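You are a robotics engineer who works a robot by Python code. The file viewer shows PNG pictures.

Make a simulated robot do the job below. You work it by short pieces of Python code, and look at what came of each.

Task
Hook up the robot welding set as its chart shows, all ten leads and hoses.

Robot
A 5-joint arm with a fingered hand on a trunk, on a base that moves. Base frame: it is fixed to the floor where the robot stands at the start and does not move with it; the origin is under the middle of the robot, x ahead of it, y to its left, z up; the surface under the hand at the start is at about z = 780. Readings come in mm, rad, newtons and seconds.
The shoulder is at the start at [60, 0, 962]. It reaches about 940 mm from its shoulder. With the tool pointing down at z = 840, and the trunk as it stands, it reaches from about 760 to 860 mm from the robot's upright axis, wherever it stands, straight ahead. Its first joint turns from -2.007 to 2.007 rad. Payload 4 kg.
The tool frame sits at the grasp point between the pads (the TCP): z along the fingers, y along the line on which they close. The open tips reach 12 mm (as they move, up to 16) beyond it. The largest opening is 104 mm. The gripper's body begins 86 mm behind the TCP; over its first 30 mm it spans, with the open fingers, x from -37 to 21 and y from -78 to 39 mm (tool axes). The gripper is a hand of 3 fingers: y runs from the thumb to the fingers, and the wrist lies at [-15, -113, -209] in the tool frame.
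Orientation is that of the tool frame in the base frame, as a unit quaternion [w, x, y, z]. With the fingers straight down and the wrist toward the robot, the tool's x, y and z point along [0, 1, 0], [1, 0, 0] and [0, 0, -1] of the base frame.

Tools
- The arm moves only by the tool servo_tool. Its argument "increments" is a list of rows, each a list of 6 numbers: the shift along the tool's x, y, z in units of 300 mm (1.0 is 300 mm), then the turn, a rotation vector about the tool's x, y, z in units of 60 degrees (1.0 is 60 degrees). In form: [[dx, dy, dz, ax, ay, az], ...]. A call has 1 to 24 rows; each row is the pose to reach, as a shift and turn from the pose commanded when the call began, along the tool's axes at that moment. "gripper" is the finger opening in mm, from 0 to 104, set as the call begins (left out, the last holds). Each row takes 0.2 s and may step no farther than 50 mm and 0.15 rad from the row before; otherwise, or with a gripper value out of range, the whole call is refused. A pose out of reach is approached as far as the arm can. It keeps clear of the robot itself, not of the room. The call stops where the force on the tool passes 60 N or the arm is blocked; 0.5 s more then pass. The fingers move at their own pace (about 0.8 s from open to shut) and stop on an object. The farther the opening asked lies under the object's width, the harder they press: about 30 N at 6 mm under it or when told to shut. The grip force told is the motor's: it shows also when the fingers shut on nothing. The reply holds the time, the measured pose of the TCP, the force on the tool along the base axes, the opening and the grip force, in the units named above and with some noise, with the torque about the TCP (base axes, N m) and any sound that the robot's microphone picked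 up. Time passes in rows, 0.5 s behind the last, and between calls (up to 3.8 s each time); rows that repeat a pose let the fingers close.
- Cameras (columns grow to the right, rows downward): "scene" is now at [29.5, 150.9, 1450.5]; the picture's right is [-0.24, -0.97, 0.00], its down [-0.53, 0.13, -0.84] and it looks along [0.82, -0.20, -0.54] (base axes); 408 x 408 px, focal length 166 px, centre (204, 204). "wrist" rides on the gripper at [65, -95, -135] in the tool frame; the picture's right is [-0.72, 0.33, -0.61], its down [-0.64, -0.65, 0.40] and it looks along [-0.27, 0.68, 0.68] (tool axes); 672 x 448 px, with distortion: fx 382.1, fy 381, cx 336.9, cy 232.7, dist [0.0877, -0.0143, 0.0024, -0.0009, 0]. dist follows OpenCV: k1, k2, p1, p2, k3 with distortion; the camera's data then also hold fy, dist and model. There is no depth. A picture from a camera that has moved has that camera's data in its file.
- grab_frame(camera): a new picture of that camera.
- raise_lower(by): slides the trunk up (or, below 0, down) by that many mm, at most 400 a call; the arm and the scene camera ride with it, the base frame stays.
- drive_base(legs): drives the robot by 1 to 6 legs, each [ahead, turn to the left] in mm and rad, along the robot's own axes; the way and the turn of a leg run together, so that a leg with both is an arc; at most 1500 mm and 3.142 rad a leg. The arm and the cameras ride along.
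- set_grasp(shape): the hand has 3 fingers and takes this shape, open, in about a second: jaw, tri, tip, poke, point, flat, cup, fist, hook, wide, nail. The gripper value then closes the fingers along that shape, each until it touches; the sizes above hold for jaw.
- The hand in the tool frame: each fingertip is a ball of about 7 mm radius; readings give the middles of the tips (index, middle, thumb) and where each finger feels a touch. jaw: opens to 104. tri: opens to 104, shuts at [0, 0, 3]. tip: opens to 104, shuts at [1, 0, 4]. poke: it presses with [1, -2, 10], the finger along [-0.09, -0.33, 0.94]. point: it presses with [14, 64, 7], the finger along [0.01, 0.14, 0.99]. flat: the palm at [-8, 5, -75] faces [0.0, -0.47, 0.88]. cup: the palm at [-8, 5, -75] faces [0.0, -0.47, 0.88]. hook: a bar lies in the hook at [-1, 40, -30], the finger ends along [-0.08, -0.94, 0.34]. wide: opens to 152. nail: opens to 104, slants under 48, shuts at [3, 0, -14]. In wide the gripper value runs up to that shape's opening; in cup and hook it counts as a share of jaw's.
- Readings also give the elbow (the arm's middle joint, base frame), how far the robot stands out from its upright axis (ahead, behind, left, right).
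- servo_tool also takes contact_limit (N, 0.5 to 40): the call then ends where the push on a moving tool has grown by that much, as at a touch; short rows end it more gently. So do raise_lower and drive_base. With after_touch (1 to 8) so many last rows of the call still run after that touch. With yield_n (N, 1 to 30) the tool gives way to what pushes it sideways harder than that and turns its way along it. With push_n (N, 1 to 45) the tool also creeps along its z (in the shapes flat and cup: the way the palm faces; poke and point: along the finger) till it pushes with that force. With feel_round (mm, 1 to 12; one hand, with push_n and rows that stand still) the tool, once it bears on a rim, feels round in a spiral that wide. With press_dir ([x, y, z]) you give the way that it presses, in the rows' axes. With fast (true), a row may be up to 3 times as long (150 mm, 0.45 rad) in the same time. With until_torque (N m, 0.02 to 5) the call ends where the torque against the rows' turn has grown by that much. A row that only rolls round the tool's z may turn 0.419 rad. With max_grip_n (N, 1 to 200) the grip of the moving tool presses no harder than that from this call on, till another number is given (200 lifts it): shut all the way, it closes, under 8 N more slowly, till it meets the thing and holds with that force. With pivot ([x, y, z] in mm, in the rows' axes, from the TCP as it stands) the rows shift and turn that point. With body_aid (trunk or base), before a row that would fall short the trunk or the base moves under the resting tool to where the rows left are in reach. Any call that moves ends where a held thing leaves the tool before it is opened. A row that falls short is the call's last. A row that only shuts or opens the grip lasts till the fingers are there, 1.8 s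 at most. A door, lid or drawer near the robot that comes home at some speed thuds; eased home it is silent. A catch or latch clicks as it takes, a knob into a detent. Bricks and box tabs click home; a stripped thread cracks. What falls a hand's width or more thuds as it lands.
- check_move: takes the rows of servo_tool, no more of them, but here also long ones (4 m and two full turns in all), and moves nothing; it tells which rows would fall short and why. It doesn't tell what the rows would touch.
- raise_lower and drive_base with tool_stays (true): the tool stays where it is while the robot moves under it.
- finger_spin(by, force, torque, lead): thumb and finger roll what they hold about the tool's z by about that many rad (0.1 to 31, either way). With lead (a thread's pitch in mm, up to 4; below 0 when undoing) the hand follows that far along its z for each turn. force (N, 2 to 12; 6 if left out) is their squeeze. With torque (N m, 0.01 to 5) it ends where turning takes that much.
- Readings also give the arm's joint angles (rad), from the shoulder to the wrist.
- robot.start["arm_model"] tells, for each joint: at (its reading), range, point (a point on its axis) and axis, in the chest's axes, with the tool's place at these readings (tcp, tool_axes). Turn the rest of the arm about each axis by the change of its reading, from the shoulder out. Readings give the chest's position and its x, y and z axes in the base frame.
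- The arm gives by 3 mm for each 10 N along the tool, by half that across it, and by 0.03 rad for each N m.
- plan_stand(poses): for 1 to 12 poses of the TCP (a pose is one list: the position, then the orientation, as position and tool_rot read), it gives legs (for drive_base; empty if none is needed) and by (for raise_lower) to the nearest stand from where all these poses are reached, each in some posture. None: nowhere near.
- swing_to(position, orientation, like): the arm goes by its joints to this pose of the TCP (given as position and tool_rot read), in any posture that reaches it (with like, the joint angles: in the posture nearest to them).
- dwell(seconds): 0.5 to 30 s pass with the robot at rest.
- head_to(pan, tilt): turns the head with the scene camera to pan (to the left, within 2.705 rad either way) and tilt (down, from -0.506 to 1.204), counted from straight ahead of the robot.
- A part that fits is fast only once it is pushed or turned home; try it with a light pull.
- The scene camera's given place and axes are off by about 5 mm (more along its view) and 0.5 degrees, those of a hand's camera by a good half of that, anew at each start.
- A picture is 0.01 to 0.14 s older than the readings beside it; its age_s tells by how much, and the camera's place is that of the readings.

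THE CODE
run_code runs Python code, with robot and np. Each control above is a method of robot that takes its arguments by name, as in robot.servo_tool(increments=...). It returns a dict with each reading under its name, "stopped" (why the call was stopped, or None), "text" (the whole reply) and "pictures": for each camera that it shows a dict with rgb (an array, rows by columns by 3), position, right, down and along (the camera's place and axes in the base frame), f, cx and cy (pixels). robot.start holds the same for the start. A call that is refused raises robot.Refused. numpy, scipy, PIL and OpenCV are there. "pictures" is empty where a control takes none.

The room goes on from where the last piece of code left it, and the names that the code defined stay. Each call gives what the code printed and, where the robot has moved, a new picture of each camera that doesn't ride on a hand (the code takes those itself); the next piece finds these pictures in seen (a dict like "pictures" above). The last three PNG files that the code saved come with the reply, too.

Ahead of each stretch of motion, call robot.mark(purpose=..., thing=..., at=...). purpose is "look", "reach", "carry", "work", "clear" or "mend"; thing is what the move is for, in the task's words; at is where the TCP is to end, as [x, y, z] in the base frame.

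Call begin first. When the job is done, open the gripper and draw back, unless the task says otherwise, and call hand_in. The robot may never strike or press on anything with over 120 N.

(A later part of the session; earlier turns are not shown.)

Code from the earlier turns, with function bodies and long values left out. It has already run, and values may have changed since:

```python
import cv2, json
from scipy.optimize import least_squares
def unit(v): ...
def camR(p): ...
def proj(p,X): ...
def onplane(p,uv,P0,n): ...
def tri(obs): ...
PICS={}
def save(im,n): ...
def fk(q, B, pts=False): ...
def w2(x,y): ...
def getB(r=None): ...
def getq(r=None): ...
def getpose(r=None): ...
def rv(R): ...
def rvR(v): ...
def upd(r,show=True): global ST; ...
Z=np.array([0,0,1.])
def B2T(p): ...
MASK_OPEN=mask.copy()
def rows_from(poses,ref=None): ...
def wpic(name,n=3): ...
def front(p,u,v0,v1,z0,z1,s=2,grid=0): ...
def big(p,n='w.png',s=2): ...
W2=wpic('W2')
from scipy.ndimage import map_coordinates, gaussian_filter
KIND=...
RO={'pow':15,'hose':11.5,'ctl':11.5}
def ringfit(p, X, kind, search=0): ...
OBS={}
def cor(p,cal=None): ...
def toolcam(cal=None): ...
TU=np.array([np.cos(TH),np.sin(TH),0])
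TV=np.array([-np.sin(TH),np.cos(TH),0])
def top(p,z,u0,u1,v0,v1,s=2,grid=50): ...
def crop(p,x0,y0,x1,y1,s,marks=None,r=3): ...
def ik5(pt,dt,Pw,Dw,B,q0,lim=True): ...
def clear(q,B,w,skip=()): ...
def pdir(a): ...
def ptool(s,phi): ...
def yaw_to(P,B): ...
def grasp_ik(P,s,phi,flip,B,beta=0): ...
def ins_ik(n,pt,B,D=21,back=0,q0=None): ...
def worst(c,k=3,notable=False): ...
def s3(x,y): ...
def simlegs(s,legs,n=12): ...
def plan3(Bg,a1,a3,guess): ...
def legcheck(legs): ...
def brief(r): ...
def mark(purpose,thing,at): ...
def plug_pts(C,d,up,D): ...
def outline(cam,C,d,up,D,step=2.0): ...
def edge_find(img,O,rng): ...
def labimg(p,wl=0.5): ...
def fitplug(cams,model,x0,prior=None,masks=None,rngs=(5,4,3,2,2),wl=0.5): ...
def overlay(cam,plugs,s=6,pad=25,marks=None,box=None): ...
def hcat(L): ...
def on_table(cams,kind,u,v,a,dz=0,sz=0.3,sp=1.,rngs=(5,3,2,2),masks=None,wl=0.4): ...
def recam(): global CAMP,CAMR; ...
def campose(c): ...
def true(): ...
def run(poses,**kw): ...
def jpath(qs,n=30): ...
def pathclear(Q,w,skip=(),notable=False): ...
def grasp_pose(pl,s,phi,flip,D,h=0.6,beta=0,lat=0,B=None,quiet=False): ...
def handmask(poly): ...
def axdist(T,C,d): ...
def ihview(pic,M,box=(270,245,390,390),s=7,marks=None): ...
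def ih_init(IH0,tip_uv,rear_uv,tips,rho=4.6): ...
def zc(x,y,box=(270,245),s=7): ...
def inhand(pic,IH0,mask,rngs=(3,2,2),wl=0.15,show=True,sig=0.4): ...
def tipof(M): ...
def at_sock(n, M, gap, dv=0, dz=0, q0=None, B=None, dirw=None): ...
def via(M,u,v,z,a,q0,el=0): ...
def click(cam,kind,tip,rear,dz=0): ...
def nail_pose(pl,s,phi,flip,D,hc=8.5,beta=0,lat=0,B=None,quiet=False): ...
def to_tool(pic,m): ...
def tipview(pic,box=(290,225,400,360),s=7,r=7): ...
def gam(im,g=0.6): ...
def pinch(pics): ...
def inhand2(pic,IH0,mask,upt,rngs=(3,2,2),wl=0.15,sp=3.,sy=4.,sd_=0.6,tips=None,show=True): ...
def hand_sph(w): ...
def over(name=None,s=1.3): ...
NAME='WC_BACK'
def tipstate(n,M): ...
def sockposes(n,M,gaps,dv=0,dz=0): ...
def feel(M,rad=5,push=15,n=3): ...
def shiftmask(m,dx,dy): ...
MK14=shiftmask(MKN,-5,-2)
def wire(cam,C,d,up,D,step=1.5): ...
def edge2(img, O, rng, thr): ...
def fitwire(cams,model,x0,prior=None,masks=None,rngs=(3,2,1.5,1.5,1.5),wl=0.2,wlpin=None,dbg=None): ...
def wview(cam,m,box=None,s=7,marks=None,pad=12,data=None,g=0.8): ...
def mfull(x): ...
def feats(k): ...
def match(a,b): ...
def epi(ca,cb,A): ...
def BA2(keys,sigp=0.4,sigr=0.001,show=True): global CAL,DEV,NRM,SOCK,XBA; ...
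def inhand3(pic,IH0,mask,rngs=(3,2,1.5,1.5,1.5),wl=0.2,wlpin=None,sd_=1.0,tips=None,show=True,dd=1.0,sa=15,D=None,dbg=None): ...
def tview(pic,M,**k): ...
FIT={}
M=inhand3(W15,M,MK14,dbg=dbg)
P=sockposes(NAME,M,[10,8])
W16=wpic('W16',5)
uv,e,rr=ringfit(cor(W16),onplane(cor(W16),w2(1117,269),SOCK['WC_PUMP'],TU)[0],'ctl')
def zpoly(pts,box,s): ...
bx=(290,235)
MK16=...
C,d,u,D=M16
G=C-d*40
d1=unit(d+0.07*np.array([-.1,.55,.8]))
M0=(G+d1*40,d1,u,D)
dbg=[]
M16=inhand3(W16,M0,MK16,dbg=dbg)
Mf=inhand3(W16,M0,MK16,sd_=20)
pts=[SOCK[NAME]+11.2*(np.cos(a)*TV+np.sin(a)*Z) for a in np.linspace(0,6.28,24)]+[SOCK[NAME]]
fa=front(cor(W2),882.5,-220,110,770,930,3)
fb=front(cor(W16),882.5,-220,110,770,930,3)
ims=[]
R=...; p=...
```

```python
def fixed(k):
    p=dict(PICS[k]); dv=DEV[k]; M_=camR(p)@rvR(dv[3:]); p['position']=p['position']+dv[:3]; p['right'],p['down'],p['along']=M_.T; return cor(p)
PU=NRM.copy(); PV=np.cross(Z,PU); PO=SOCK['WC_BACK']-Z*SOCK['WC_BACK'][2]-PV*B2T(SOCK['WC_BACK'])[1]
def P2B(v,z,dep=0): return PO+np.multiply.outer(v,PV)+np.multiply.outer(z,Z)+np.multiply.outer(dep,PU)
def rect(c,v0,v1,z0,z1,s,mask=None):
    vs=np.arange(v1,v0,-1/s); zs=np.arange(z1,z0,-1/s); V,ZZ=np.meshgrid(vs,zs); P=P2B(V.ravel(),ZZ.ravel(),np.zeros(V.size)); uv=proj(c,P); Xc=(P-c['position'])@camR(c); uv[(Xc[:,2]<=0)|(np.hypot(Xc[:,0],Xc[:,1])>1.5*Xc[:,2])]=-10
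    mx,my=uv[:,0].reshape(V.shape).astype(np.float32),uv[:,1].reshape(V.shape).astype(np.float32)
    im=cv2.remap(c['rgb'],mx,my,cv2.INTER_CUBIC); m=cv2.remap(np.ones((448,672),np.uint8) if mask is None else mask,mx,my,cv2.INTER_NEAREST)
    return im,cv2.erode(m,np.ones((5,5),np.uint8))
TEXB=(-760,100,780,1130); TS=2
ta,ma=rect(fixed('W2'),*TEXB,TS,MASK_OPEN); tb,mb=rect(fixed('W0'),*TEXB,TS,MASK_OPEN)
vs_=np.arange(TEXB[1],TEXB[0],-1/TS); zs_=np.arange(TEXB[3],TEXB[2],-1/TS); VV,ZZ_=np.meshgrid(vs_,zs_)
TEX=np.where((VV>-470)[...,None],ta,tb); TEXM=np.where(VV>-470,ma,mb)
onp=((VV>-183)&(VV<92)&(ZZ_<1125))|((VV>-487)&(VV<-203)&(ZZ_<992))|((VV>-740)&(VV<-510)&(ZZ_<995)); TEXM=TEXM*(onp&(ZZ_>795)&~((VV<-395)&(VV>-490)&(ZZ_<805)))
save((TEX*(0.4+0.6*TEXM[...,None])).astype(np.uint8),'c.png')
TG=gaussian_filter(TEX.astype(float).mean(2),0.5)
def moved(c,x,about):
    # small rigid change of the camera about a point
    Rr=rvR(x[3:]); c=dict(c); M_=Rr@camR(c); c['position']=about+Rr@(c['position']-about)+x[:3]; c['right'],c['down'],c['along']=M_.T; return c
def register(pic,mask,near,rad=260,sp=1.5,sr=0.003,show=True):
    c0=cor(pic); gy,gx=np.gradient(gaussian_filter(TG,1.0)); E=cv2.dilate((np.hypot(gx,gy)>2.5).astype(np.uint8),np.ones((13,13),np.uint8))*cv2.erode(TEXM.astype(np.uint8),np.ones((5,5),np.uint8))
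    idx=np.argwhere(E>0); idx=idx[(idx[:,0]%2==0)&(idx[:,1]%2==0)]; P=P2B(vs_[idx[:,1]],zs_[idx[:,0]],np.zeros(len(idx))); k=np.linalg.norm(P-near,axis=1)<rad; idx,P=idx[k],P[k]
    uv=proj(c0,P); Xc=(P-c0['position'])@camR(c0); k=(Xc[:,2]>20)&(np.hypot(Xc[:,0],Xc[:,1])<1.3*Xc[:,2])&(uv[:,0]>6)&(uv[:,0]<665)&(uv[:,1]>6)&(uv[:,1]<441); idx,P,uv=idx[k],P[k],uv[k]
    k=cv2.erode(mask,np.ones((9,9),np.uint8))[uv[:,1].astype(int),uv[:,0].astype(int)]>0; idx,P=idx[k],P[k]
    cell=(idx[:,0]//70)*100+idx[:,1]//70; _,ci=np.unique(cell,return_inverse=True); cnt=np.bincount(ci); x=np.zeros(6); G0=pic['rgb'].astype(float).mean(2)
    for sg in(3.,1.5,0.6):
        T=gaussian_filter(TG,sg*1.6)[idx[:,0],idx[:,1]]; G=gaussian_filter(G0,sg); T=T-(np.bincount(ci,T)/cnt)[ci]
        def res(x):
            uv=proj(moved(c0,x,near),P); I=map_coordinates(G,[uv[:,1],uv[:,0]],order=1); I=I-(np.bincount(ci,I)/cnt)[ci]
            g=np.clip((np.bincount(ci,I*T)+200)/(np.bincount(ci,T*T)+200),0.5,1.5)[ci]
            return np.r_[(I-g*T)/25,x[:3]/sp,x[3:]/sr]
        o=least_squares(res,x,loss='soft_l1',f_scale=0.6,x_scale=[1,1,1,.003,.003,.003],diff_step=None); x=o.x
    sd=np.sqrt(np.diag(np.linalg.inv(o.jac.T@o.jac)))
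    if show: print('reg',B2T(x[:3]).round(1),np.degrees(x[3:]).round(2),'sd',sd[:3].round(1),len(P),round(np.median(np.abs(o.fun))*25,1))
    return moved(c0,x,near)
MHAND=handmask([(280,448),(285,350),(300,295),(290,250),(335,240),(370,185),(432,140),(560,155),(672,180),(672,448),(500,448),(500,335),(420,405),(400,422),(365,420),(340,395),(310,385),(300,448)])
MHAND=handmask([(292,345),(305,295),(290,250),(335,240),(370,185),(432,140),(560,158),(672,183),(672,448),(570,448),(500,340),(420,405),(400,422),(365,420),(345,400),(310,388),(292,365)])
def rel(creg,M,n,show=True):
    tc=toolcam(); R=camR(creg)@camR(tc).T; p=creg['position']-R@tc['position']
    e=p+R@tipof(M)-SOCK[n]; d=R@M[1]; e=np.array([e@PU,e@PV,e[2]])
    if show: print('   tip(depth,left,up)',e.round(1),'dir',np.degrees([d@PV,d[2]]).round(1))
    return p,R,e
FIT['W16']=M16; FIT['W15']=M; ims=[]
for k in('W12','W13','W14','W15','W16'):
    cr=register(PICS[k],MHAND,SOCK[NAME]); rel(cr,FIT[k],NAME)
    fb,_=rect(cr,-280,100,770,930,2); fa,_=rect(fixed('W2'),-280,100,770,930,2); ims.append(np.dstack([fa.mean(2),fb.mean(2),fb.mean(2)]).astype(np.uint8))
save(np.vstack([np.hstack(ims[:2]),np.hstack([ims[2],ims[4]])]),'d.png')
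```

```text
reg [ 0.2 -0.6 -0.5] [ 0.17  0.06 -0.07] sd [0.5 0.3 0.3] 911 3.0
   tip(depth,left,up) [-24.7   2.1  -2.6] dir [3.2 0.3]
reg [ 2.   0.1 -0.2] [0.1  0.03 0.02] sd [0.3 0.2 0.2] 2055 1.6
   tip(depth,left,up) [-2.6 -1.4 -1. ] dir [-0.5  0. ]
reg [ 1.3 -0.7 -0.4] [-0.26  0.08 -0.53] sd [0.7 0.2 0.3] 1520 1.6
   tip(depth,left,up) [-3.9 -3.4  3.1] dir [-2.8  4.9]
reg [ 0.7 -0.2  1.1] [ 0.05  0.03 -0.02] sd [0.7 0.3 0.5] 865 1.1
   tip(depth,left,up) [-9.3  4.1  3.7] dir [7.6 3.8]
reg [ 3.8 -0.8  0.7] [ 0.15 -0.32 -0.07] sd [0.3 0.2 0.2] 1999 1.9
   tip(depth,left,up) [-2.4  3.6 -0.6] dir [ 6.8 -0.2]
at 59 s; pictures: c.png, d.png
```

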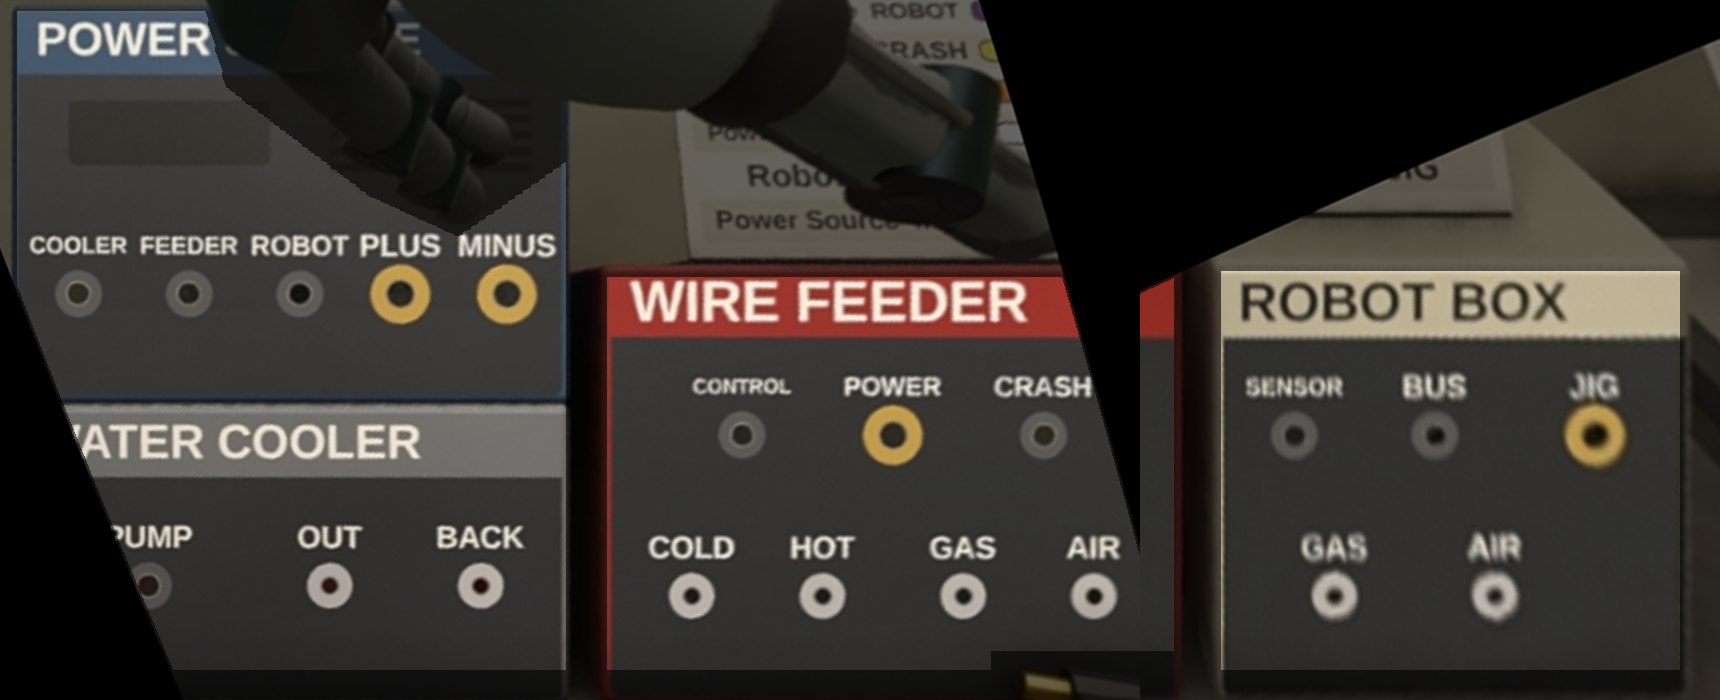

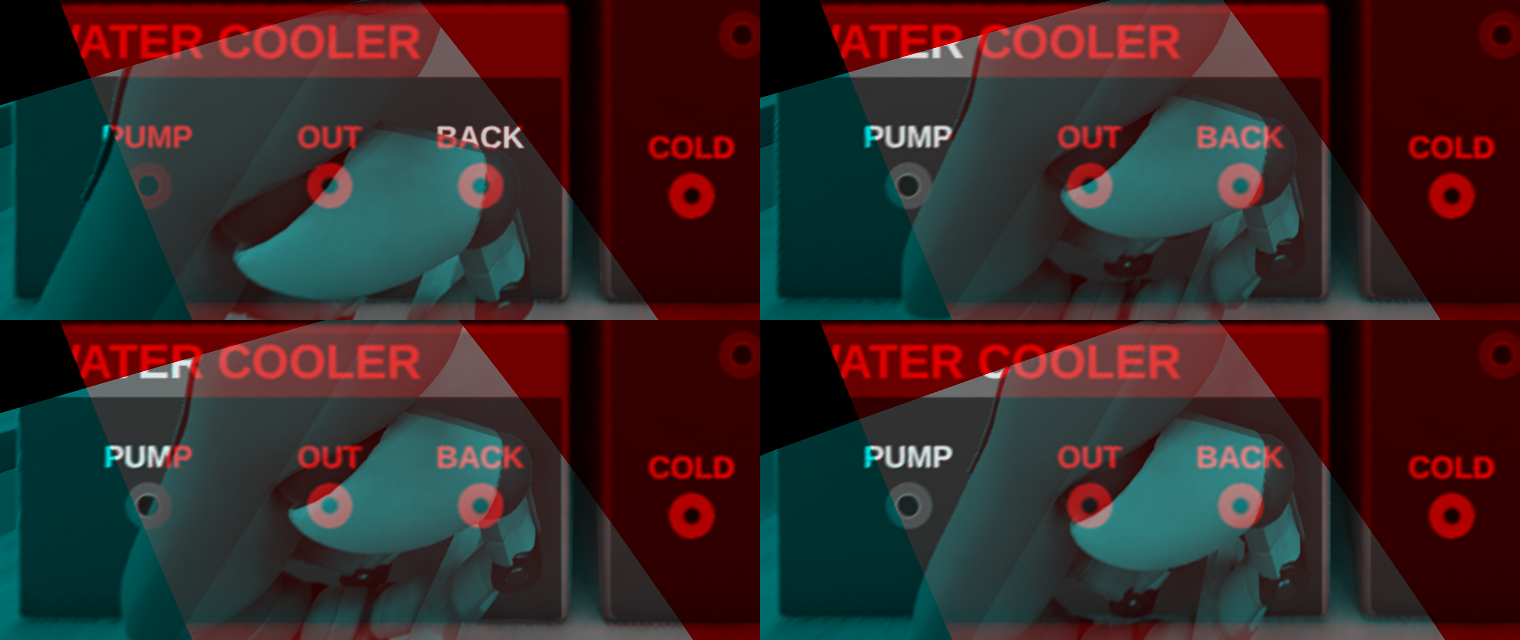

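```python
def relrows(M,deltas,turns=None,pt=None):
    # deltas: (depth,left,up) of a point of the plug; turns: change of plug direction (left,up) in degrees
    B=getB(); q=getq(); p0,R0=fk(q,B); pt=tipof(M) if pt is None else pt; t0=p0+R0@pt; d0=R0@M[1]; out=[]
    for i,dl in enumerate(deltas):
        tu=(0,0) if turns is None else turns[i]; d=unit(d0+PV*np.radians(tu[0])+Z*np.radians(tu[1]))
        q,e=ik5(pt,M[1],t0+PU*dl[0]+PV*dl[1]+Z*dl[2],d,B,q); out.append(fk(q,B))
        if e>.3: print('ik err',e)
    return rows_from(out,(p0,R0))
def nudge(M,deltas,turns=None,pt=None,**kw):
    r=upd(robot.servo_tool(increments=relrows(M,deltas,turns,pt),**kw),False); brief(r); return r
NP=[16]
def look(M,n,mask,show=True,mh=None,box=(290,235,410,370),**kw):
    NP[0]+=1; pic=wpic('W%d'%NP[0],4); dbg=[]
    M=inhand3(pic,M,mask,dbg=dbg,**kw); cr=register(pic,MHAND if mh is None else mh,SOCK[n]); p,R,e=rel(cr,M,n)
    pts=[SOCK[n]+RO[KIND[n]]*(np.cos(a)*TV+np.sin(a)*Z) for a in np.linspace(0,6.28,24)]+[SOCK[n]]
    if show: save(hcat([tview(pic,M,box=box,data=dbg[0],s=7,marks=(np.array(pts)-p)@R),gam(crop(pic,*box,7),.8)]),'a.png')
    return M,e,pic
M=M16
nudge(M,[(-2,-1,0.2),(-3,-3.6,.6),(-3,-3.6,.6)],gripper=1)
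M,e,pic=look(M,NAME,MK16)
```

```text
t 59.5 stop None T [ 843.8 -150.9  828.9] F [-0.1  0.1 -0.6] w 9.5 ff 29.5 q [-0.613  1.354  1.148  0.393 -1.127] cz 1289.6
    fingertips: [[2.9, 10.8, -14.3], [-9.2, -3.5, -59.4], [5.4, -11.9, -14.8]]
    touch: [[0.6, 7.0, -12.5], -, [3.7, -7.1, -11.7]]
inhand dx [ 1.6  0.1 -0.7  6.5 -3.4  7.5] sd [0.2 0.2 0.3 0.4 0.5 0.5] err 0.22 166 d [-0.955  0.041  0.293] tip [-30.5   1.5  -1.4] tips-axis [11.1 12. ] yaw 8.7 a.p 0.26 D 22.1
reg [ 3.1 -0.4 -1.6] [ 0.09 -0.43 -0.08] sd [0.3 0.2 0.2] 2034 1.8
   tip(depth,left,up) [-6.7 -3.9 -1.7] dir [-0.  -2.9]
at 60 s; pictures: scene, a.png
```

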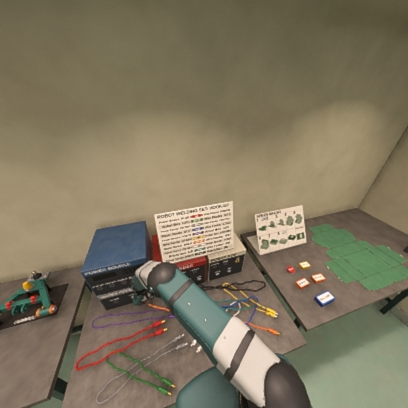

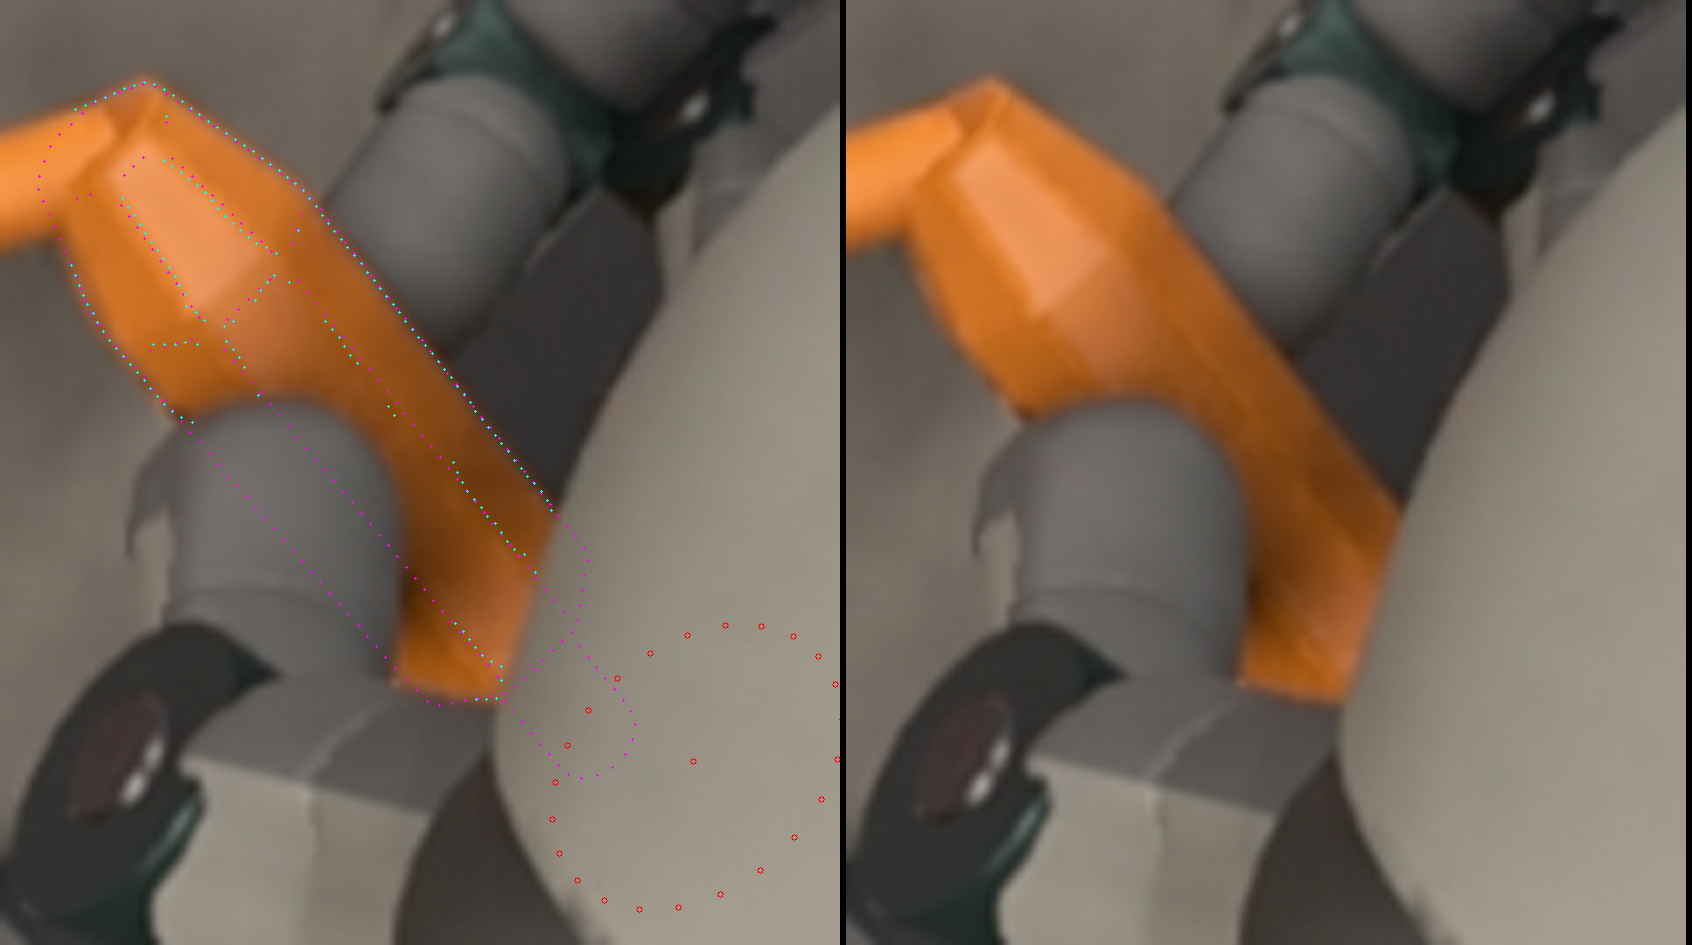

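```python
THB=handmask(zpoly([(170,600),(215,505),(350,470),(470,500),(500,640),(500,800),(590,800),(650,540),(760,300)],(290,235),8)+[(672,215),(672,448),(285,448)])
def colmask(pic,hue,tol=22,cmin=18):
    L=cv2.cvtColor(pic['rgb'].astype(np.float32)/255,cv2.COLOR_RGB2Lab); h=np.degrees(np.arctan2(L[:,:,2],L[:,:,1])); c=np.hypot(L[:,:,1],L[:,:,2])
    return (np.abs((h-hue+180)%360-180)<tol)&(c>cmin)
def automask(pic,hue,cable=None,grow=7):
    near=cv2.dilate(1-THB,cv2.getStructuringElement(cv2.MORPH_ELLIPSE,(2*grow+1,2*grow+1)))>0
    m=1-cv2.dilate((near&~colmask(pic,hue)).astype(np.uint8),cv2.getStructuringElement(cv2.MORPH_ELLIPSE,(5,5)))
    if cable is not None: cv2.fillPoly(m,[np.array(cable,np.int32)],0)
    return m
pic=PICS['W17']; mk=automask(pic,58,zpoly([(0,120),(100,90),(125,140),(60,230),(0,260)],(290,235),7))
dbg=[]; M=inhand3(pic,M,mk,dbg=dbg); M=inhand3(pic,M,mk,dbg=dbg); cr=register(pic,MHAND,SOCK[NAME]); rel(cr,M,NAME); Mf=inhand3(pic,M,mk,sd_=20); rel(cr,Mf,NAME)
save(hcat([tview(pic,M,box=(290,235,385,355),data=dbg[0],s=8),tview(pic,Mf,box=(290,235,385,355),s=8)]),'a.png')
```

```text
inhand dx [0.3 0.4 0.3 1.9 2.4 0. ] sd [0.3 0.5 0.5 1.  1.2 0.5] err 0.2 148 d [-0.941  0.078  0.329] tip [-29.7   3.2   0.3] tips-axis [10.8 12.4] yaw 10.8 a.p 0.31 D 22.0
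inhand dx [-0.1 -0.2 -0.2 -0.6 -0.8 -0. ] sd [0.2 0.3 0.3 0.5 0.5 0.5] err 0.2 149 d [-0.946  0.066  0.318] tip [-29.9   2.6  -0.3] tips-axis [10.9 12.2] yaw 10.1 a.p 0.29 D 22.0
reg [ 3.1 -0.4 -1.6] [ 0.09 -0.43 -0.08] sd [0.3 0.2 0.2] 2034 1.8
   tip(depth,left,up) [-7.  -3.6 -3.2] dir [ 0.4 -4.9]
inhand dx [-0.   0.3  0.3  0.2  0.3 -0. ] sd [0.2 0.4 0.5 0.5 0.5 0.5] err 0.2 150 d [-0.944  0.071  0.322] tip [-29.9   3.    0.2] tips-axis [10.7 12.5] yaw 10.3 a.p 0.3 D 22.2
   tip(depth,left,up) [-6.9 -3.4 -3.9] dir [ 0.5 -5.3]
at 60 s; pictures: a.png
```

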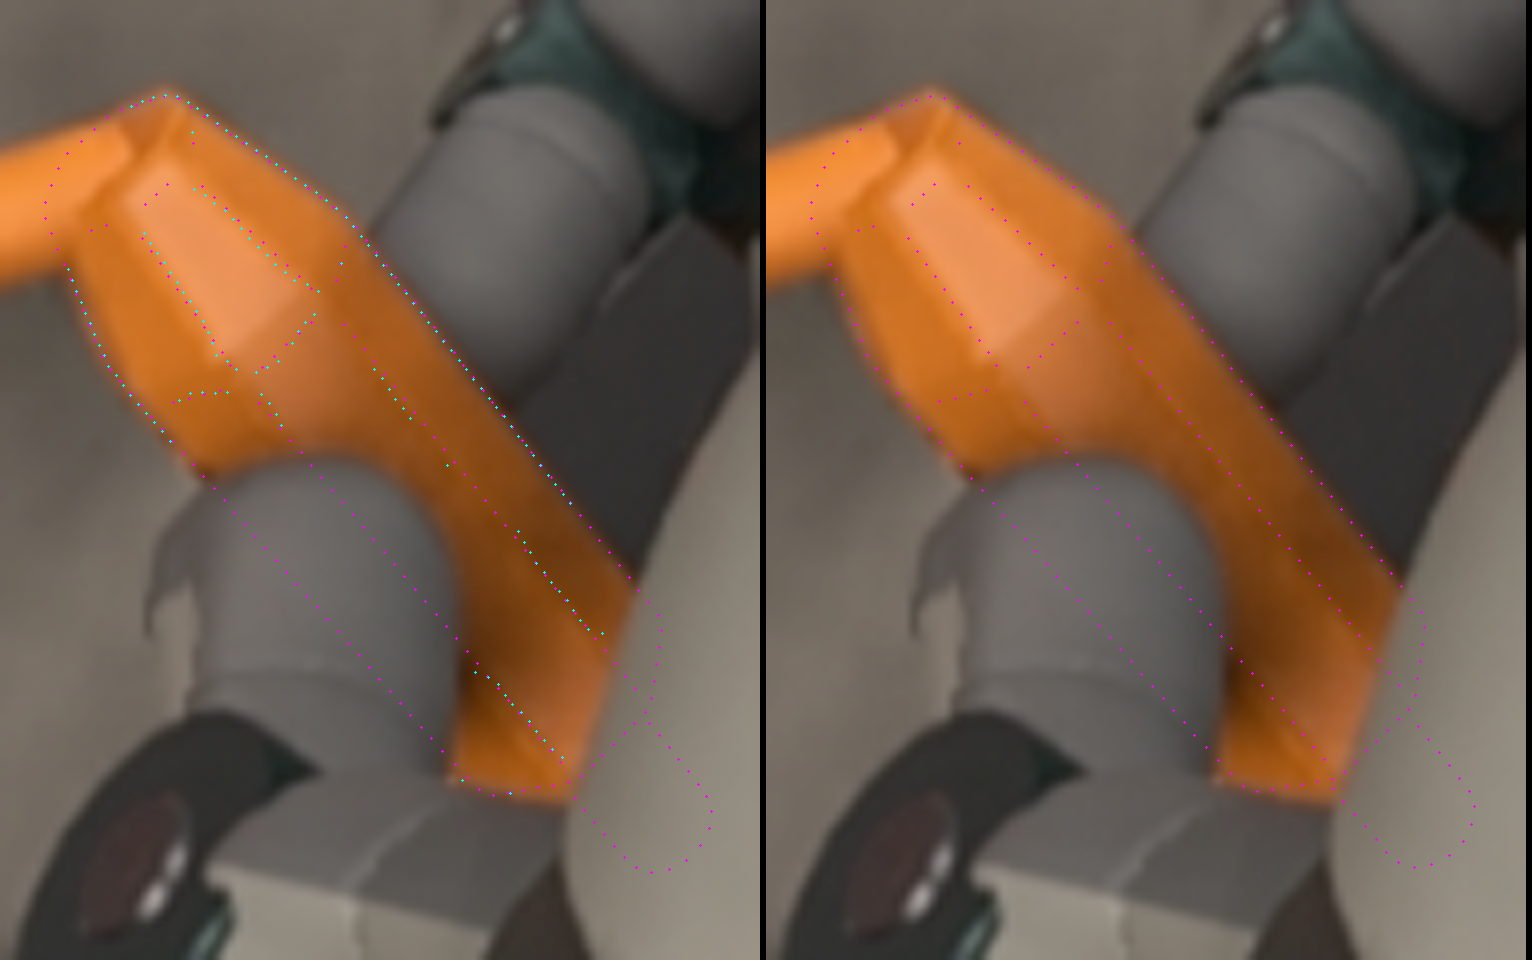

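```python
def score(pic,M,mask,wl=0.2,cam=None):
    c=dict(toolcam(),rgb=pic['rgb']) if cam is None else cam; O=wire(c,*M,step=1.0); ok=mask[np.clip(O[:,5].round().astype(int),0,447),np.clip(O[:,4].round().astype(int),0,671)]>0; O=O[ok]; s=0
    for ty,im,sat in((0,labimg(c,wl),8.),(1,labimg(c,1.),2.5),(2,labimg(c,wl),8.)):
        o=O[O[:,8]==ty]
        if not len(o): continue
        f=lambda k:np.stack([map_coordinates(im[:,:,j],[o[:,5]+k*o[:,7],o[:,4]+k*o[:,6]],order=1,mode='nearest') for j in range(3)],-1)
        g=np.linalg.norm(f(.6)-f(-.6),axis=1)-.5*(np.linalg.norm(f(2.4)-f(1.2),axis=1)+np.linalg.norm(f(-1.2)-f(-2.4),axis=1)); s+=np.tanh(g/sat).sum()
    return s
def multistart(pic,M,mask,das=(-1.5,0,1.5),dts=(-7,0,7),**kw):
    C,d,u,D=M; G=C-d*35; v=unit(G-toolcam()['position']); w=unit(v-d*(v@d)); out=[]
    for da in das:
        for dt in dts:
            d1=unit(d+w*np.radians(dt)); Mi=inhand3(pic,(G+d*da+d1*35,d1,u,D),mask,show=False,**kw); out.append((score(pic,Mi,mask),Mi))
    out.sort(key=lambda x:-x[0]); print('scores',[(round(s),tipof(m).round(1).tolist()) for s,m in out[:6]]); return out[0][1]
cv2.fillPoly(mk,[np.array(zpoly([(420,755),(620,775),(620,900),(420,900)],(290,235),8),np.int32)],0)
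M=multistart(pic,M,mk,das=(-3,-1.5,0),dts=(-12,-6,0)); dbg=[]; M=inhand3(pic,M,mk,dbg=dbg,rngs=(1.5,)); rel(cr,M,NAME)
save(hcat([tview(pic,M,box=(290,235,385,355),data=dbg[0],s=8)]),'a.png')
p13=PICS['W13']; mk13=automask(p13,58,zpoly([(0,150),(120,110),(150,160),(70,240),(0,290)],(295,238),7)); cv2.fillPoly(mk13,[np.array([(345,331),(368,333),(368,350),(345,350)],np.int32)],0)
Mx=multistart(p13,FIT['W13'],mk13); rel(register(p13,MHAND,SOCK[NAME]),Mx,NAME)
```

```text
scores [(130, [-32.6, -3.4, -5.7]), (130, [-32.6, -3.4, -5.7]), (130, [-32.6, -3.4, -5.7]), (130, [-32.6, -3.3, -5.7]), (130, [-32.6, -3.3, -5.7]), (130, [-32.6, -3.3, -5.7])]
inhand dx [-0.   0.   0.  -0.  -0.  -0.1] sd [0.2 0.2 0.3 0.5 0.7 0.5] err 0.1 147 d [-0.982 -0.088  0.165] tip [-32.6  -3.4  -5.7] tips-axis [11.2 12.3] yaw 1.3 a.p 0.08 D 22.8
   tip(depth,left,up) [-5.9 -5.8  4.8] dir [-2.7  7.3]
scores [(94, [-33.3, 2.1, 2.6]), (94, [-33.2, 2.1, 2.7]), (94, [-33.3, 2.1, 2.6]), (94, [-33.2, 2.2, 2.6]), (94, [-33.2, 2.2, 2.7]), (93, [-33.2, 2.3, 2.7])]
reg [ 2.   0.1 -0.2] [0.1  0.03 0.02] sd [0.3 0.2 0.2] 2055 1.6
   tip(depth,left,up) [-2.5 -1.6 -1. ] dir [-0.8  0.1]
at 60 s; pictures: a.png
```

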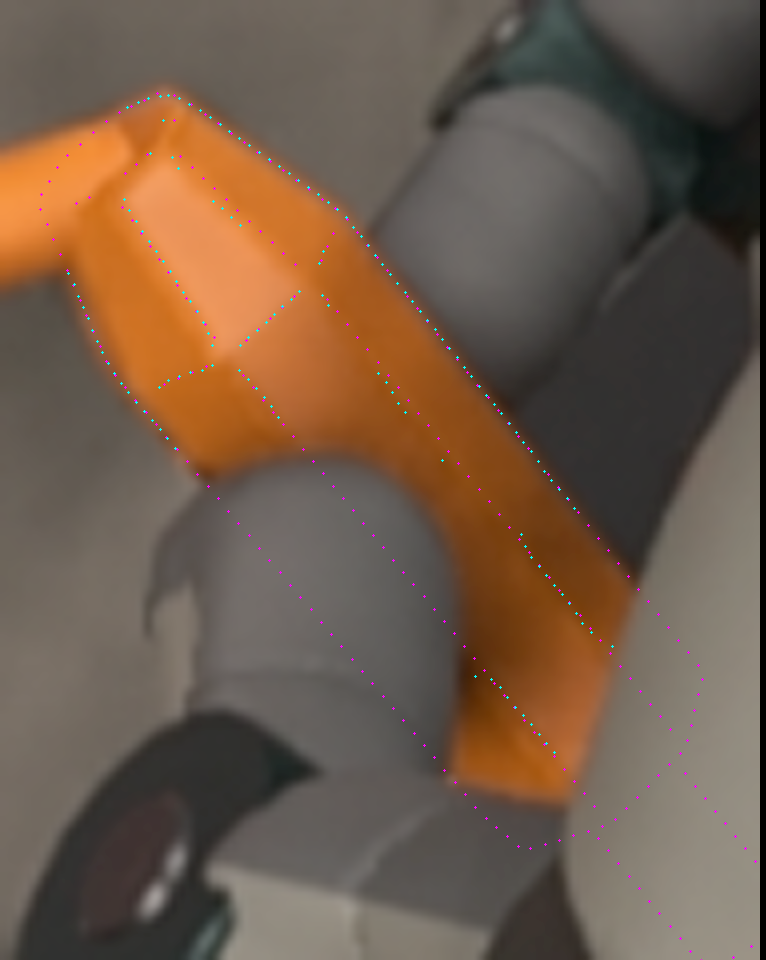

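```python
nudge(M,[(0.3,3.5,-3),(0.6,5.8,-4.8),(0.6,5.8,-4.8)])
CB=zpoly([(0,120),(100,90),(125,140),(60,230),(0,260)],(290,235),7)
def look(M,n,hue,cable=None,extra=(),show=True,mh=None,box=(290,235,410,370),ms=True,**kw):
    NP[0]+=1; pic=wpic('W%d'%NP[0],4); dbg=[]; mk=automask(pic,hue,cable)
    for x in extra: cv2.fillPoly(mk,[np.array(x,np.int32)],0)
    if ms: M=multistart(pic,M,mk,**kw)
    M=inhand3(pic,M,mk,dbg=dbg,**dict(kw,rngs=(1.5,) if ms else (3,2,1.5,1.5))); cr=register(pic,MHAND if mh is None else mh,SOCK[n]); p,R,e=rel(cr,M,n)
    pts=[SOCK[n]+RO[KIND[n]]*(np.cos(a)*TV+np.sin(a)*Z) for a in np.linspace(0,6.28,24)]+[SOCK[n]]
    if show: save(hcat([tview(pic,M,box=box,data=dbg[0],s=7,marks=(np.array(pts)-p)@R),gam(crop(pic,*box,7),.8)]),'a.png')
    return M,e,pic
EX=[zpoly([(420,755),(620,775),(620,900),(420,900)],(290,235),8)]
M,e,pic=look(M,NAME,58,CB,EX)
```

```text
t 60.5 stop None T [ 842.7 -143.2  823.3] F [-0.5 -0.5 -0.6] w 9.4 ff 30.3 q [-0.621  1.377  1.115  0.403 -1.121] cz 1289.6
    fingertips: [[3.1, 12.2, -15.7], [-9.2, -3.5, -59.4], [5.4, -11.9, -14.8]]
    touch: [[0.8, 6.8, -11.8], -, [3.6, -7.0, -10.8]]
scores [(126, [-32.6, -2.4, -4.6]), (126, [-32.6, -2.5, -4.6]), (126, [-32.6, -2.5, -4.7]), (125, [-32.6, -2.7, -4.8]), (125, [-32.6, -2.7, -4.8]), (125, [-32.6, -2.6, -4.7])]
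inhand dx [-0.  -0.  -0.  -0.1 -0.1 -0.1] sd [0.2 0.4 0.4 0.6 0.8 0.6] err 0.19 153 d [-0.981 -0.084  0.173] tip [-32.6  -2.5  -4.7] tips-axis [12.4 13.1] yaw 0.2 a.p 0.09 D 23.2
reg [ 1.9 -0.8  0.2] [ 0.03 -0.24 -0.06] sd [0.3 0.2 0.2] 1782 1.7
   tip(depth,left,up) [-6.1  0.7 -1.9] dir [-2.8  6.6]
at 61 s; pictures: scene, a.png
```

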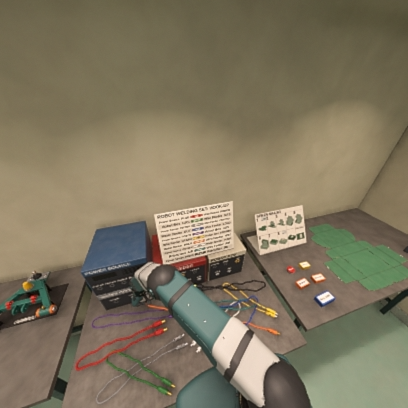

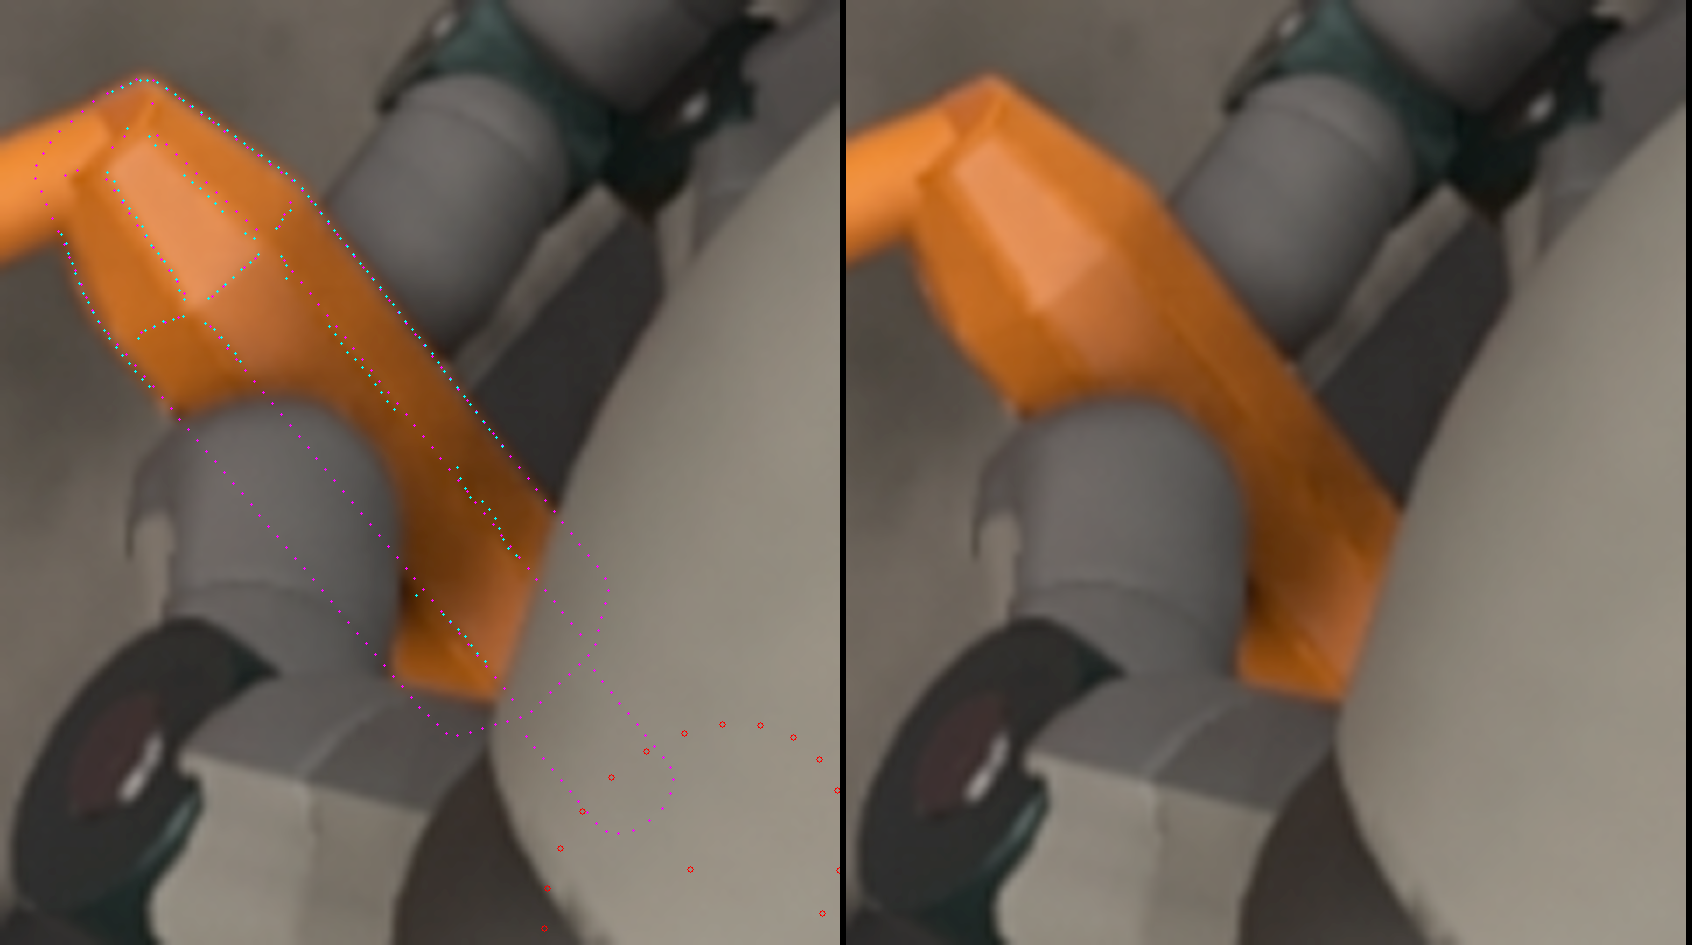

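```python
mark('work','orange hose plug into Water Cooler BACK',getpose()[0]+PU*20)
r=nudge(M,[(1,-.4,1.2)]+[(k,-.4,1.2+max(0,k-5)*.3) for k in(2,3,4,5,6,7,8,9,10,11)],contact_limit=5)
M,e,pic=look(M,NAME,58,CB,EX)
```

```text
t 62.8 stop stopped in row 8: the force on the tool changed by as much as was asked; the commanded pose now lies on the row's line, as far along as the tool got T [ 846.8 -145.1  825.3] F [-1.9 -0.2 -1. ] w 9.4 ff 30.2 q [-0.616  1.382  1.101  0.412 -1.126] cz 1289.6
    fingertips: [[3.2, 11.8, -13.7], [-9.2, -3.5, -59.4], [3.7, -11.8, -14.9]]
    touch: [[1.0, 7.4, -11.0], -, [2.5, -6.7, -10.7]]
    stopped in row 8: the force on the tool changed by as much as was asked; the commanded pose now lies on the row's line, as far along as the tool got
scores [(126, [-32.9, -1.8, -6.2]), (126, [-32.9, -1.8, -6.2]), (126, [-32.9, -1.8, -6.3]), (126, [-32.9, -1.8, -6.3]), (125, [-32.9, -1.9, -6.4]), (125, [-32.9, -1.9, -6.4])]
inhand dx [-0.  -0.  -0.  -0.1 -0.1 -0.1] sd [0.2 0.3 0.3 0.6 0.8 0.6] err 0.16 144 d [-0.988 -0.058  0.143] tip [-32.9  -1.8  -6.3] tips-axis [11.7 12.5] yaw -1.7 a.p 0.08 D 22.2
reg [ 2.2  0.1 -0.7] [ 0.07 -0.38 -0.06] sd [0.2 0.2 0.2] 2074 1.7
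   tip(depth,left,up) [-2.4  0.5  0. ] dir [-0.6  7.6]
at 63 s; pictures: scene, a.png
```

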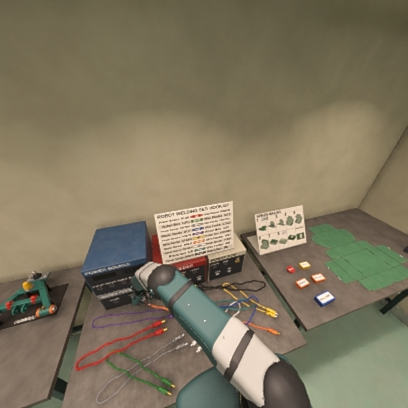

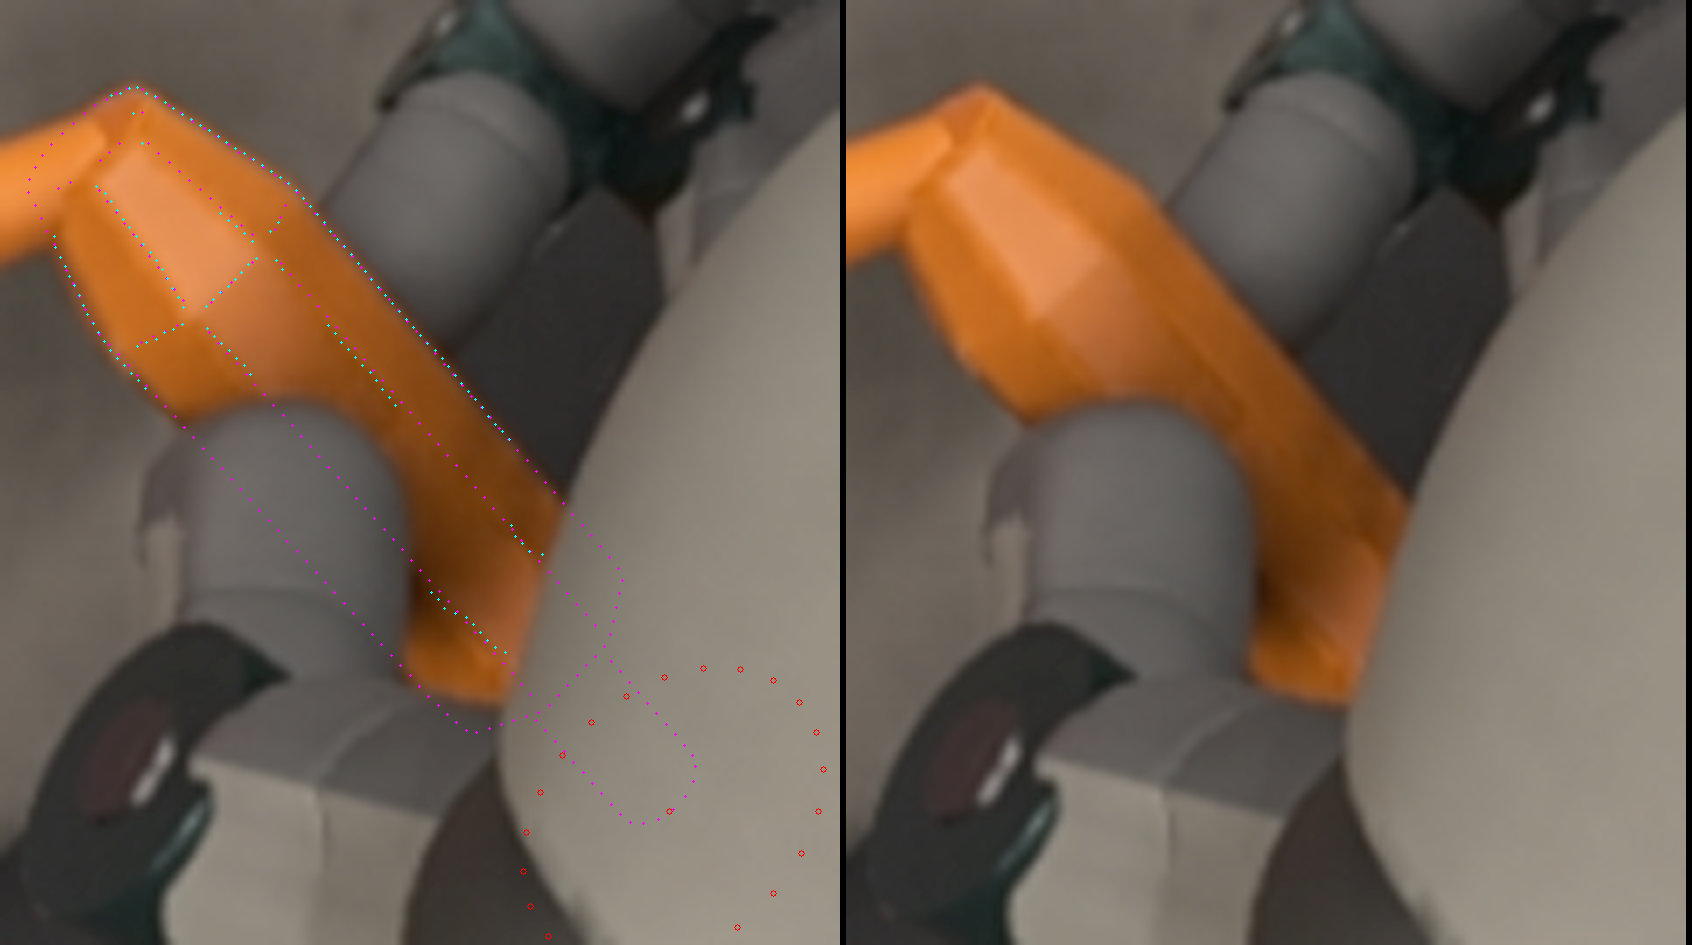

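```python
cr=register(pic,MHAND,SOCK[NAME]); p,R,e=rel(cr,M,NAME); t=p+R@tipof(M); v=unit(t-cr['position']); t2=t+v*((SOCK[NAME]-t)@PU)/(v@PU); e2=t2-SOCK[NAME]; print('ray',B2T(v),'on panel',e2@PV,e2[2])
dv,dz=-e2@PV,-e2[2]
nudge(M,[(-2,0,0),(-2,dv,dz)])
r=nudge(M,[(k,0,max(0,k-4)*.3) for k in(1,2,3,4,5,6,7,8,9)],contact_limit=5)
M,e,pic=look(M,NAME,58,CB,EX)
```

```text
reg [ 2.2  0.1 -0.7] [ 0.07 -0.38 -0.06] sd [0.2 0.2 0.2] 2074 1.7
   tip(depth,left,up) [-2.4  0.5  0. ] dir [-0.6  7.6]
ray [ 0.684  0.16  -0.712] on panel 1.0464283313699771 -2.4184662637751444
t 63.6 stop None T [ 844.3 -144.7  827.2] F [-0.8 -0.9 -0.1] w 9.3 ff 30.7 q [-0.618  1.368  1.121  0.407 -1.122] cz 1289.6
    fingertips: [[3.2, 11.8, -13.7], [-9.2, -3.5, -59.4], [3.7, -11.8, -14.9]]
    touch: [[0.6, 6.4, -11.1], -, [1.9, -7.1, -11.0]]
t 66.3 stop stopped in row 9: the force on the tool changed by as much as was asked; the commanded pose now lies on the row's line, as far along as the tool got T [ 851.2 -146.   827.1] F [-1.6 -0.7 -0.6] w 9.3 ff 30.2 q [-0.609  1.384  1.084  0.429 -1.133] cz 1289.6
    fingertips: [[3.2, 11.8, -13.7], [-9.2, -3.5, -59.4], [3.7, -11.8, -14.9]]
    touch: [[1.0, 7.3, -10.5], -, [2.5, -6.7, -11.3]]
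    stopped in row 9: the force on the tool changed by as much as was asked; the commanded pose now lies on the row's line, as far along as the tool got
scores [(132, [-32.9, -0.5, -5.7]), (132, [-32.9, -0.6, -5.8]), (131, [-32.9, -0.6, -5.8]), (131, [-33.0, -0.8, -5.9]), (130, [-32.5, 0.4, -5.0]), (121, [-31.8, 2.1, -3.2])]
inhand dx [-0.  -0.  -0.  -0.1 -0.1 -0. ] sd [0.2 0.3 0.3 0.7 0.9 0.6] err 0.27 166 d [-0.986 -0.023  0.164] tip [-32.9  -0.6  -5.8] tips-axis [11.7 12.5] yaw 0.4 a.p 0.12 D 22.3
reg [ 4.3 -1.  -1. ] [ 0.06 -0.29 -0.02] sd [0.2 0.2 0.2] 2362 2.0
   tip(depth,left,up) [3.3 0.  2.2] dir [0.7 5.4]
at 66 s; pictures: scene, a.png
```

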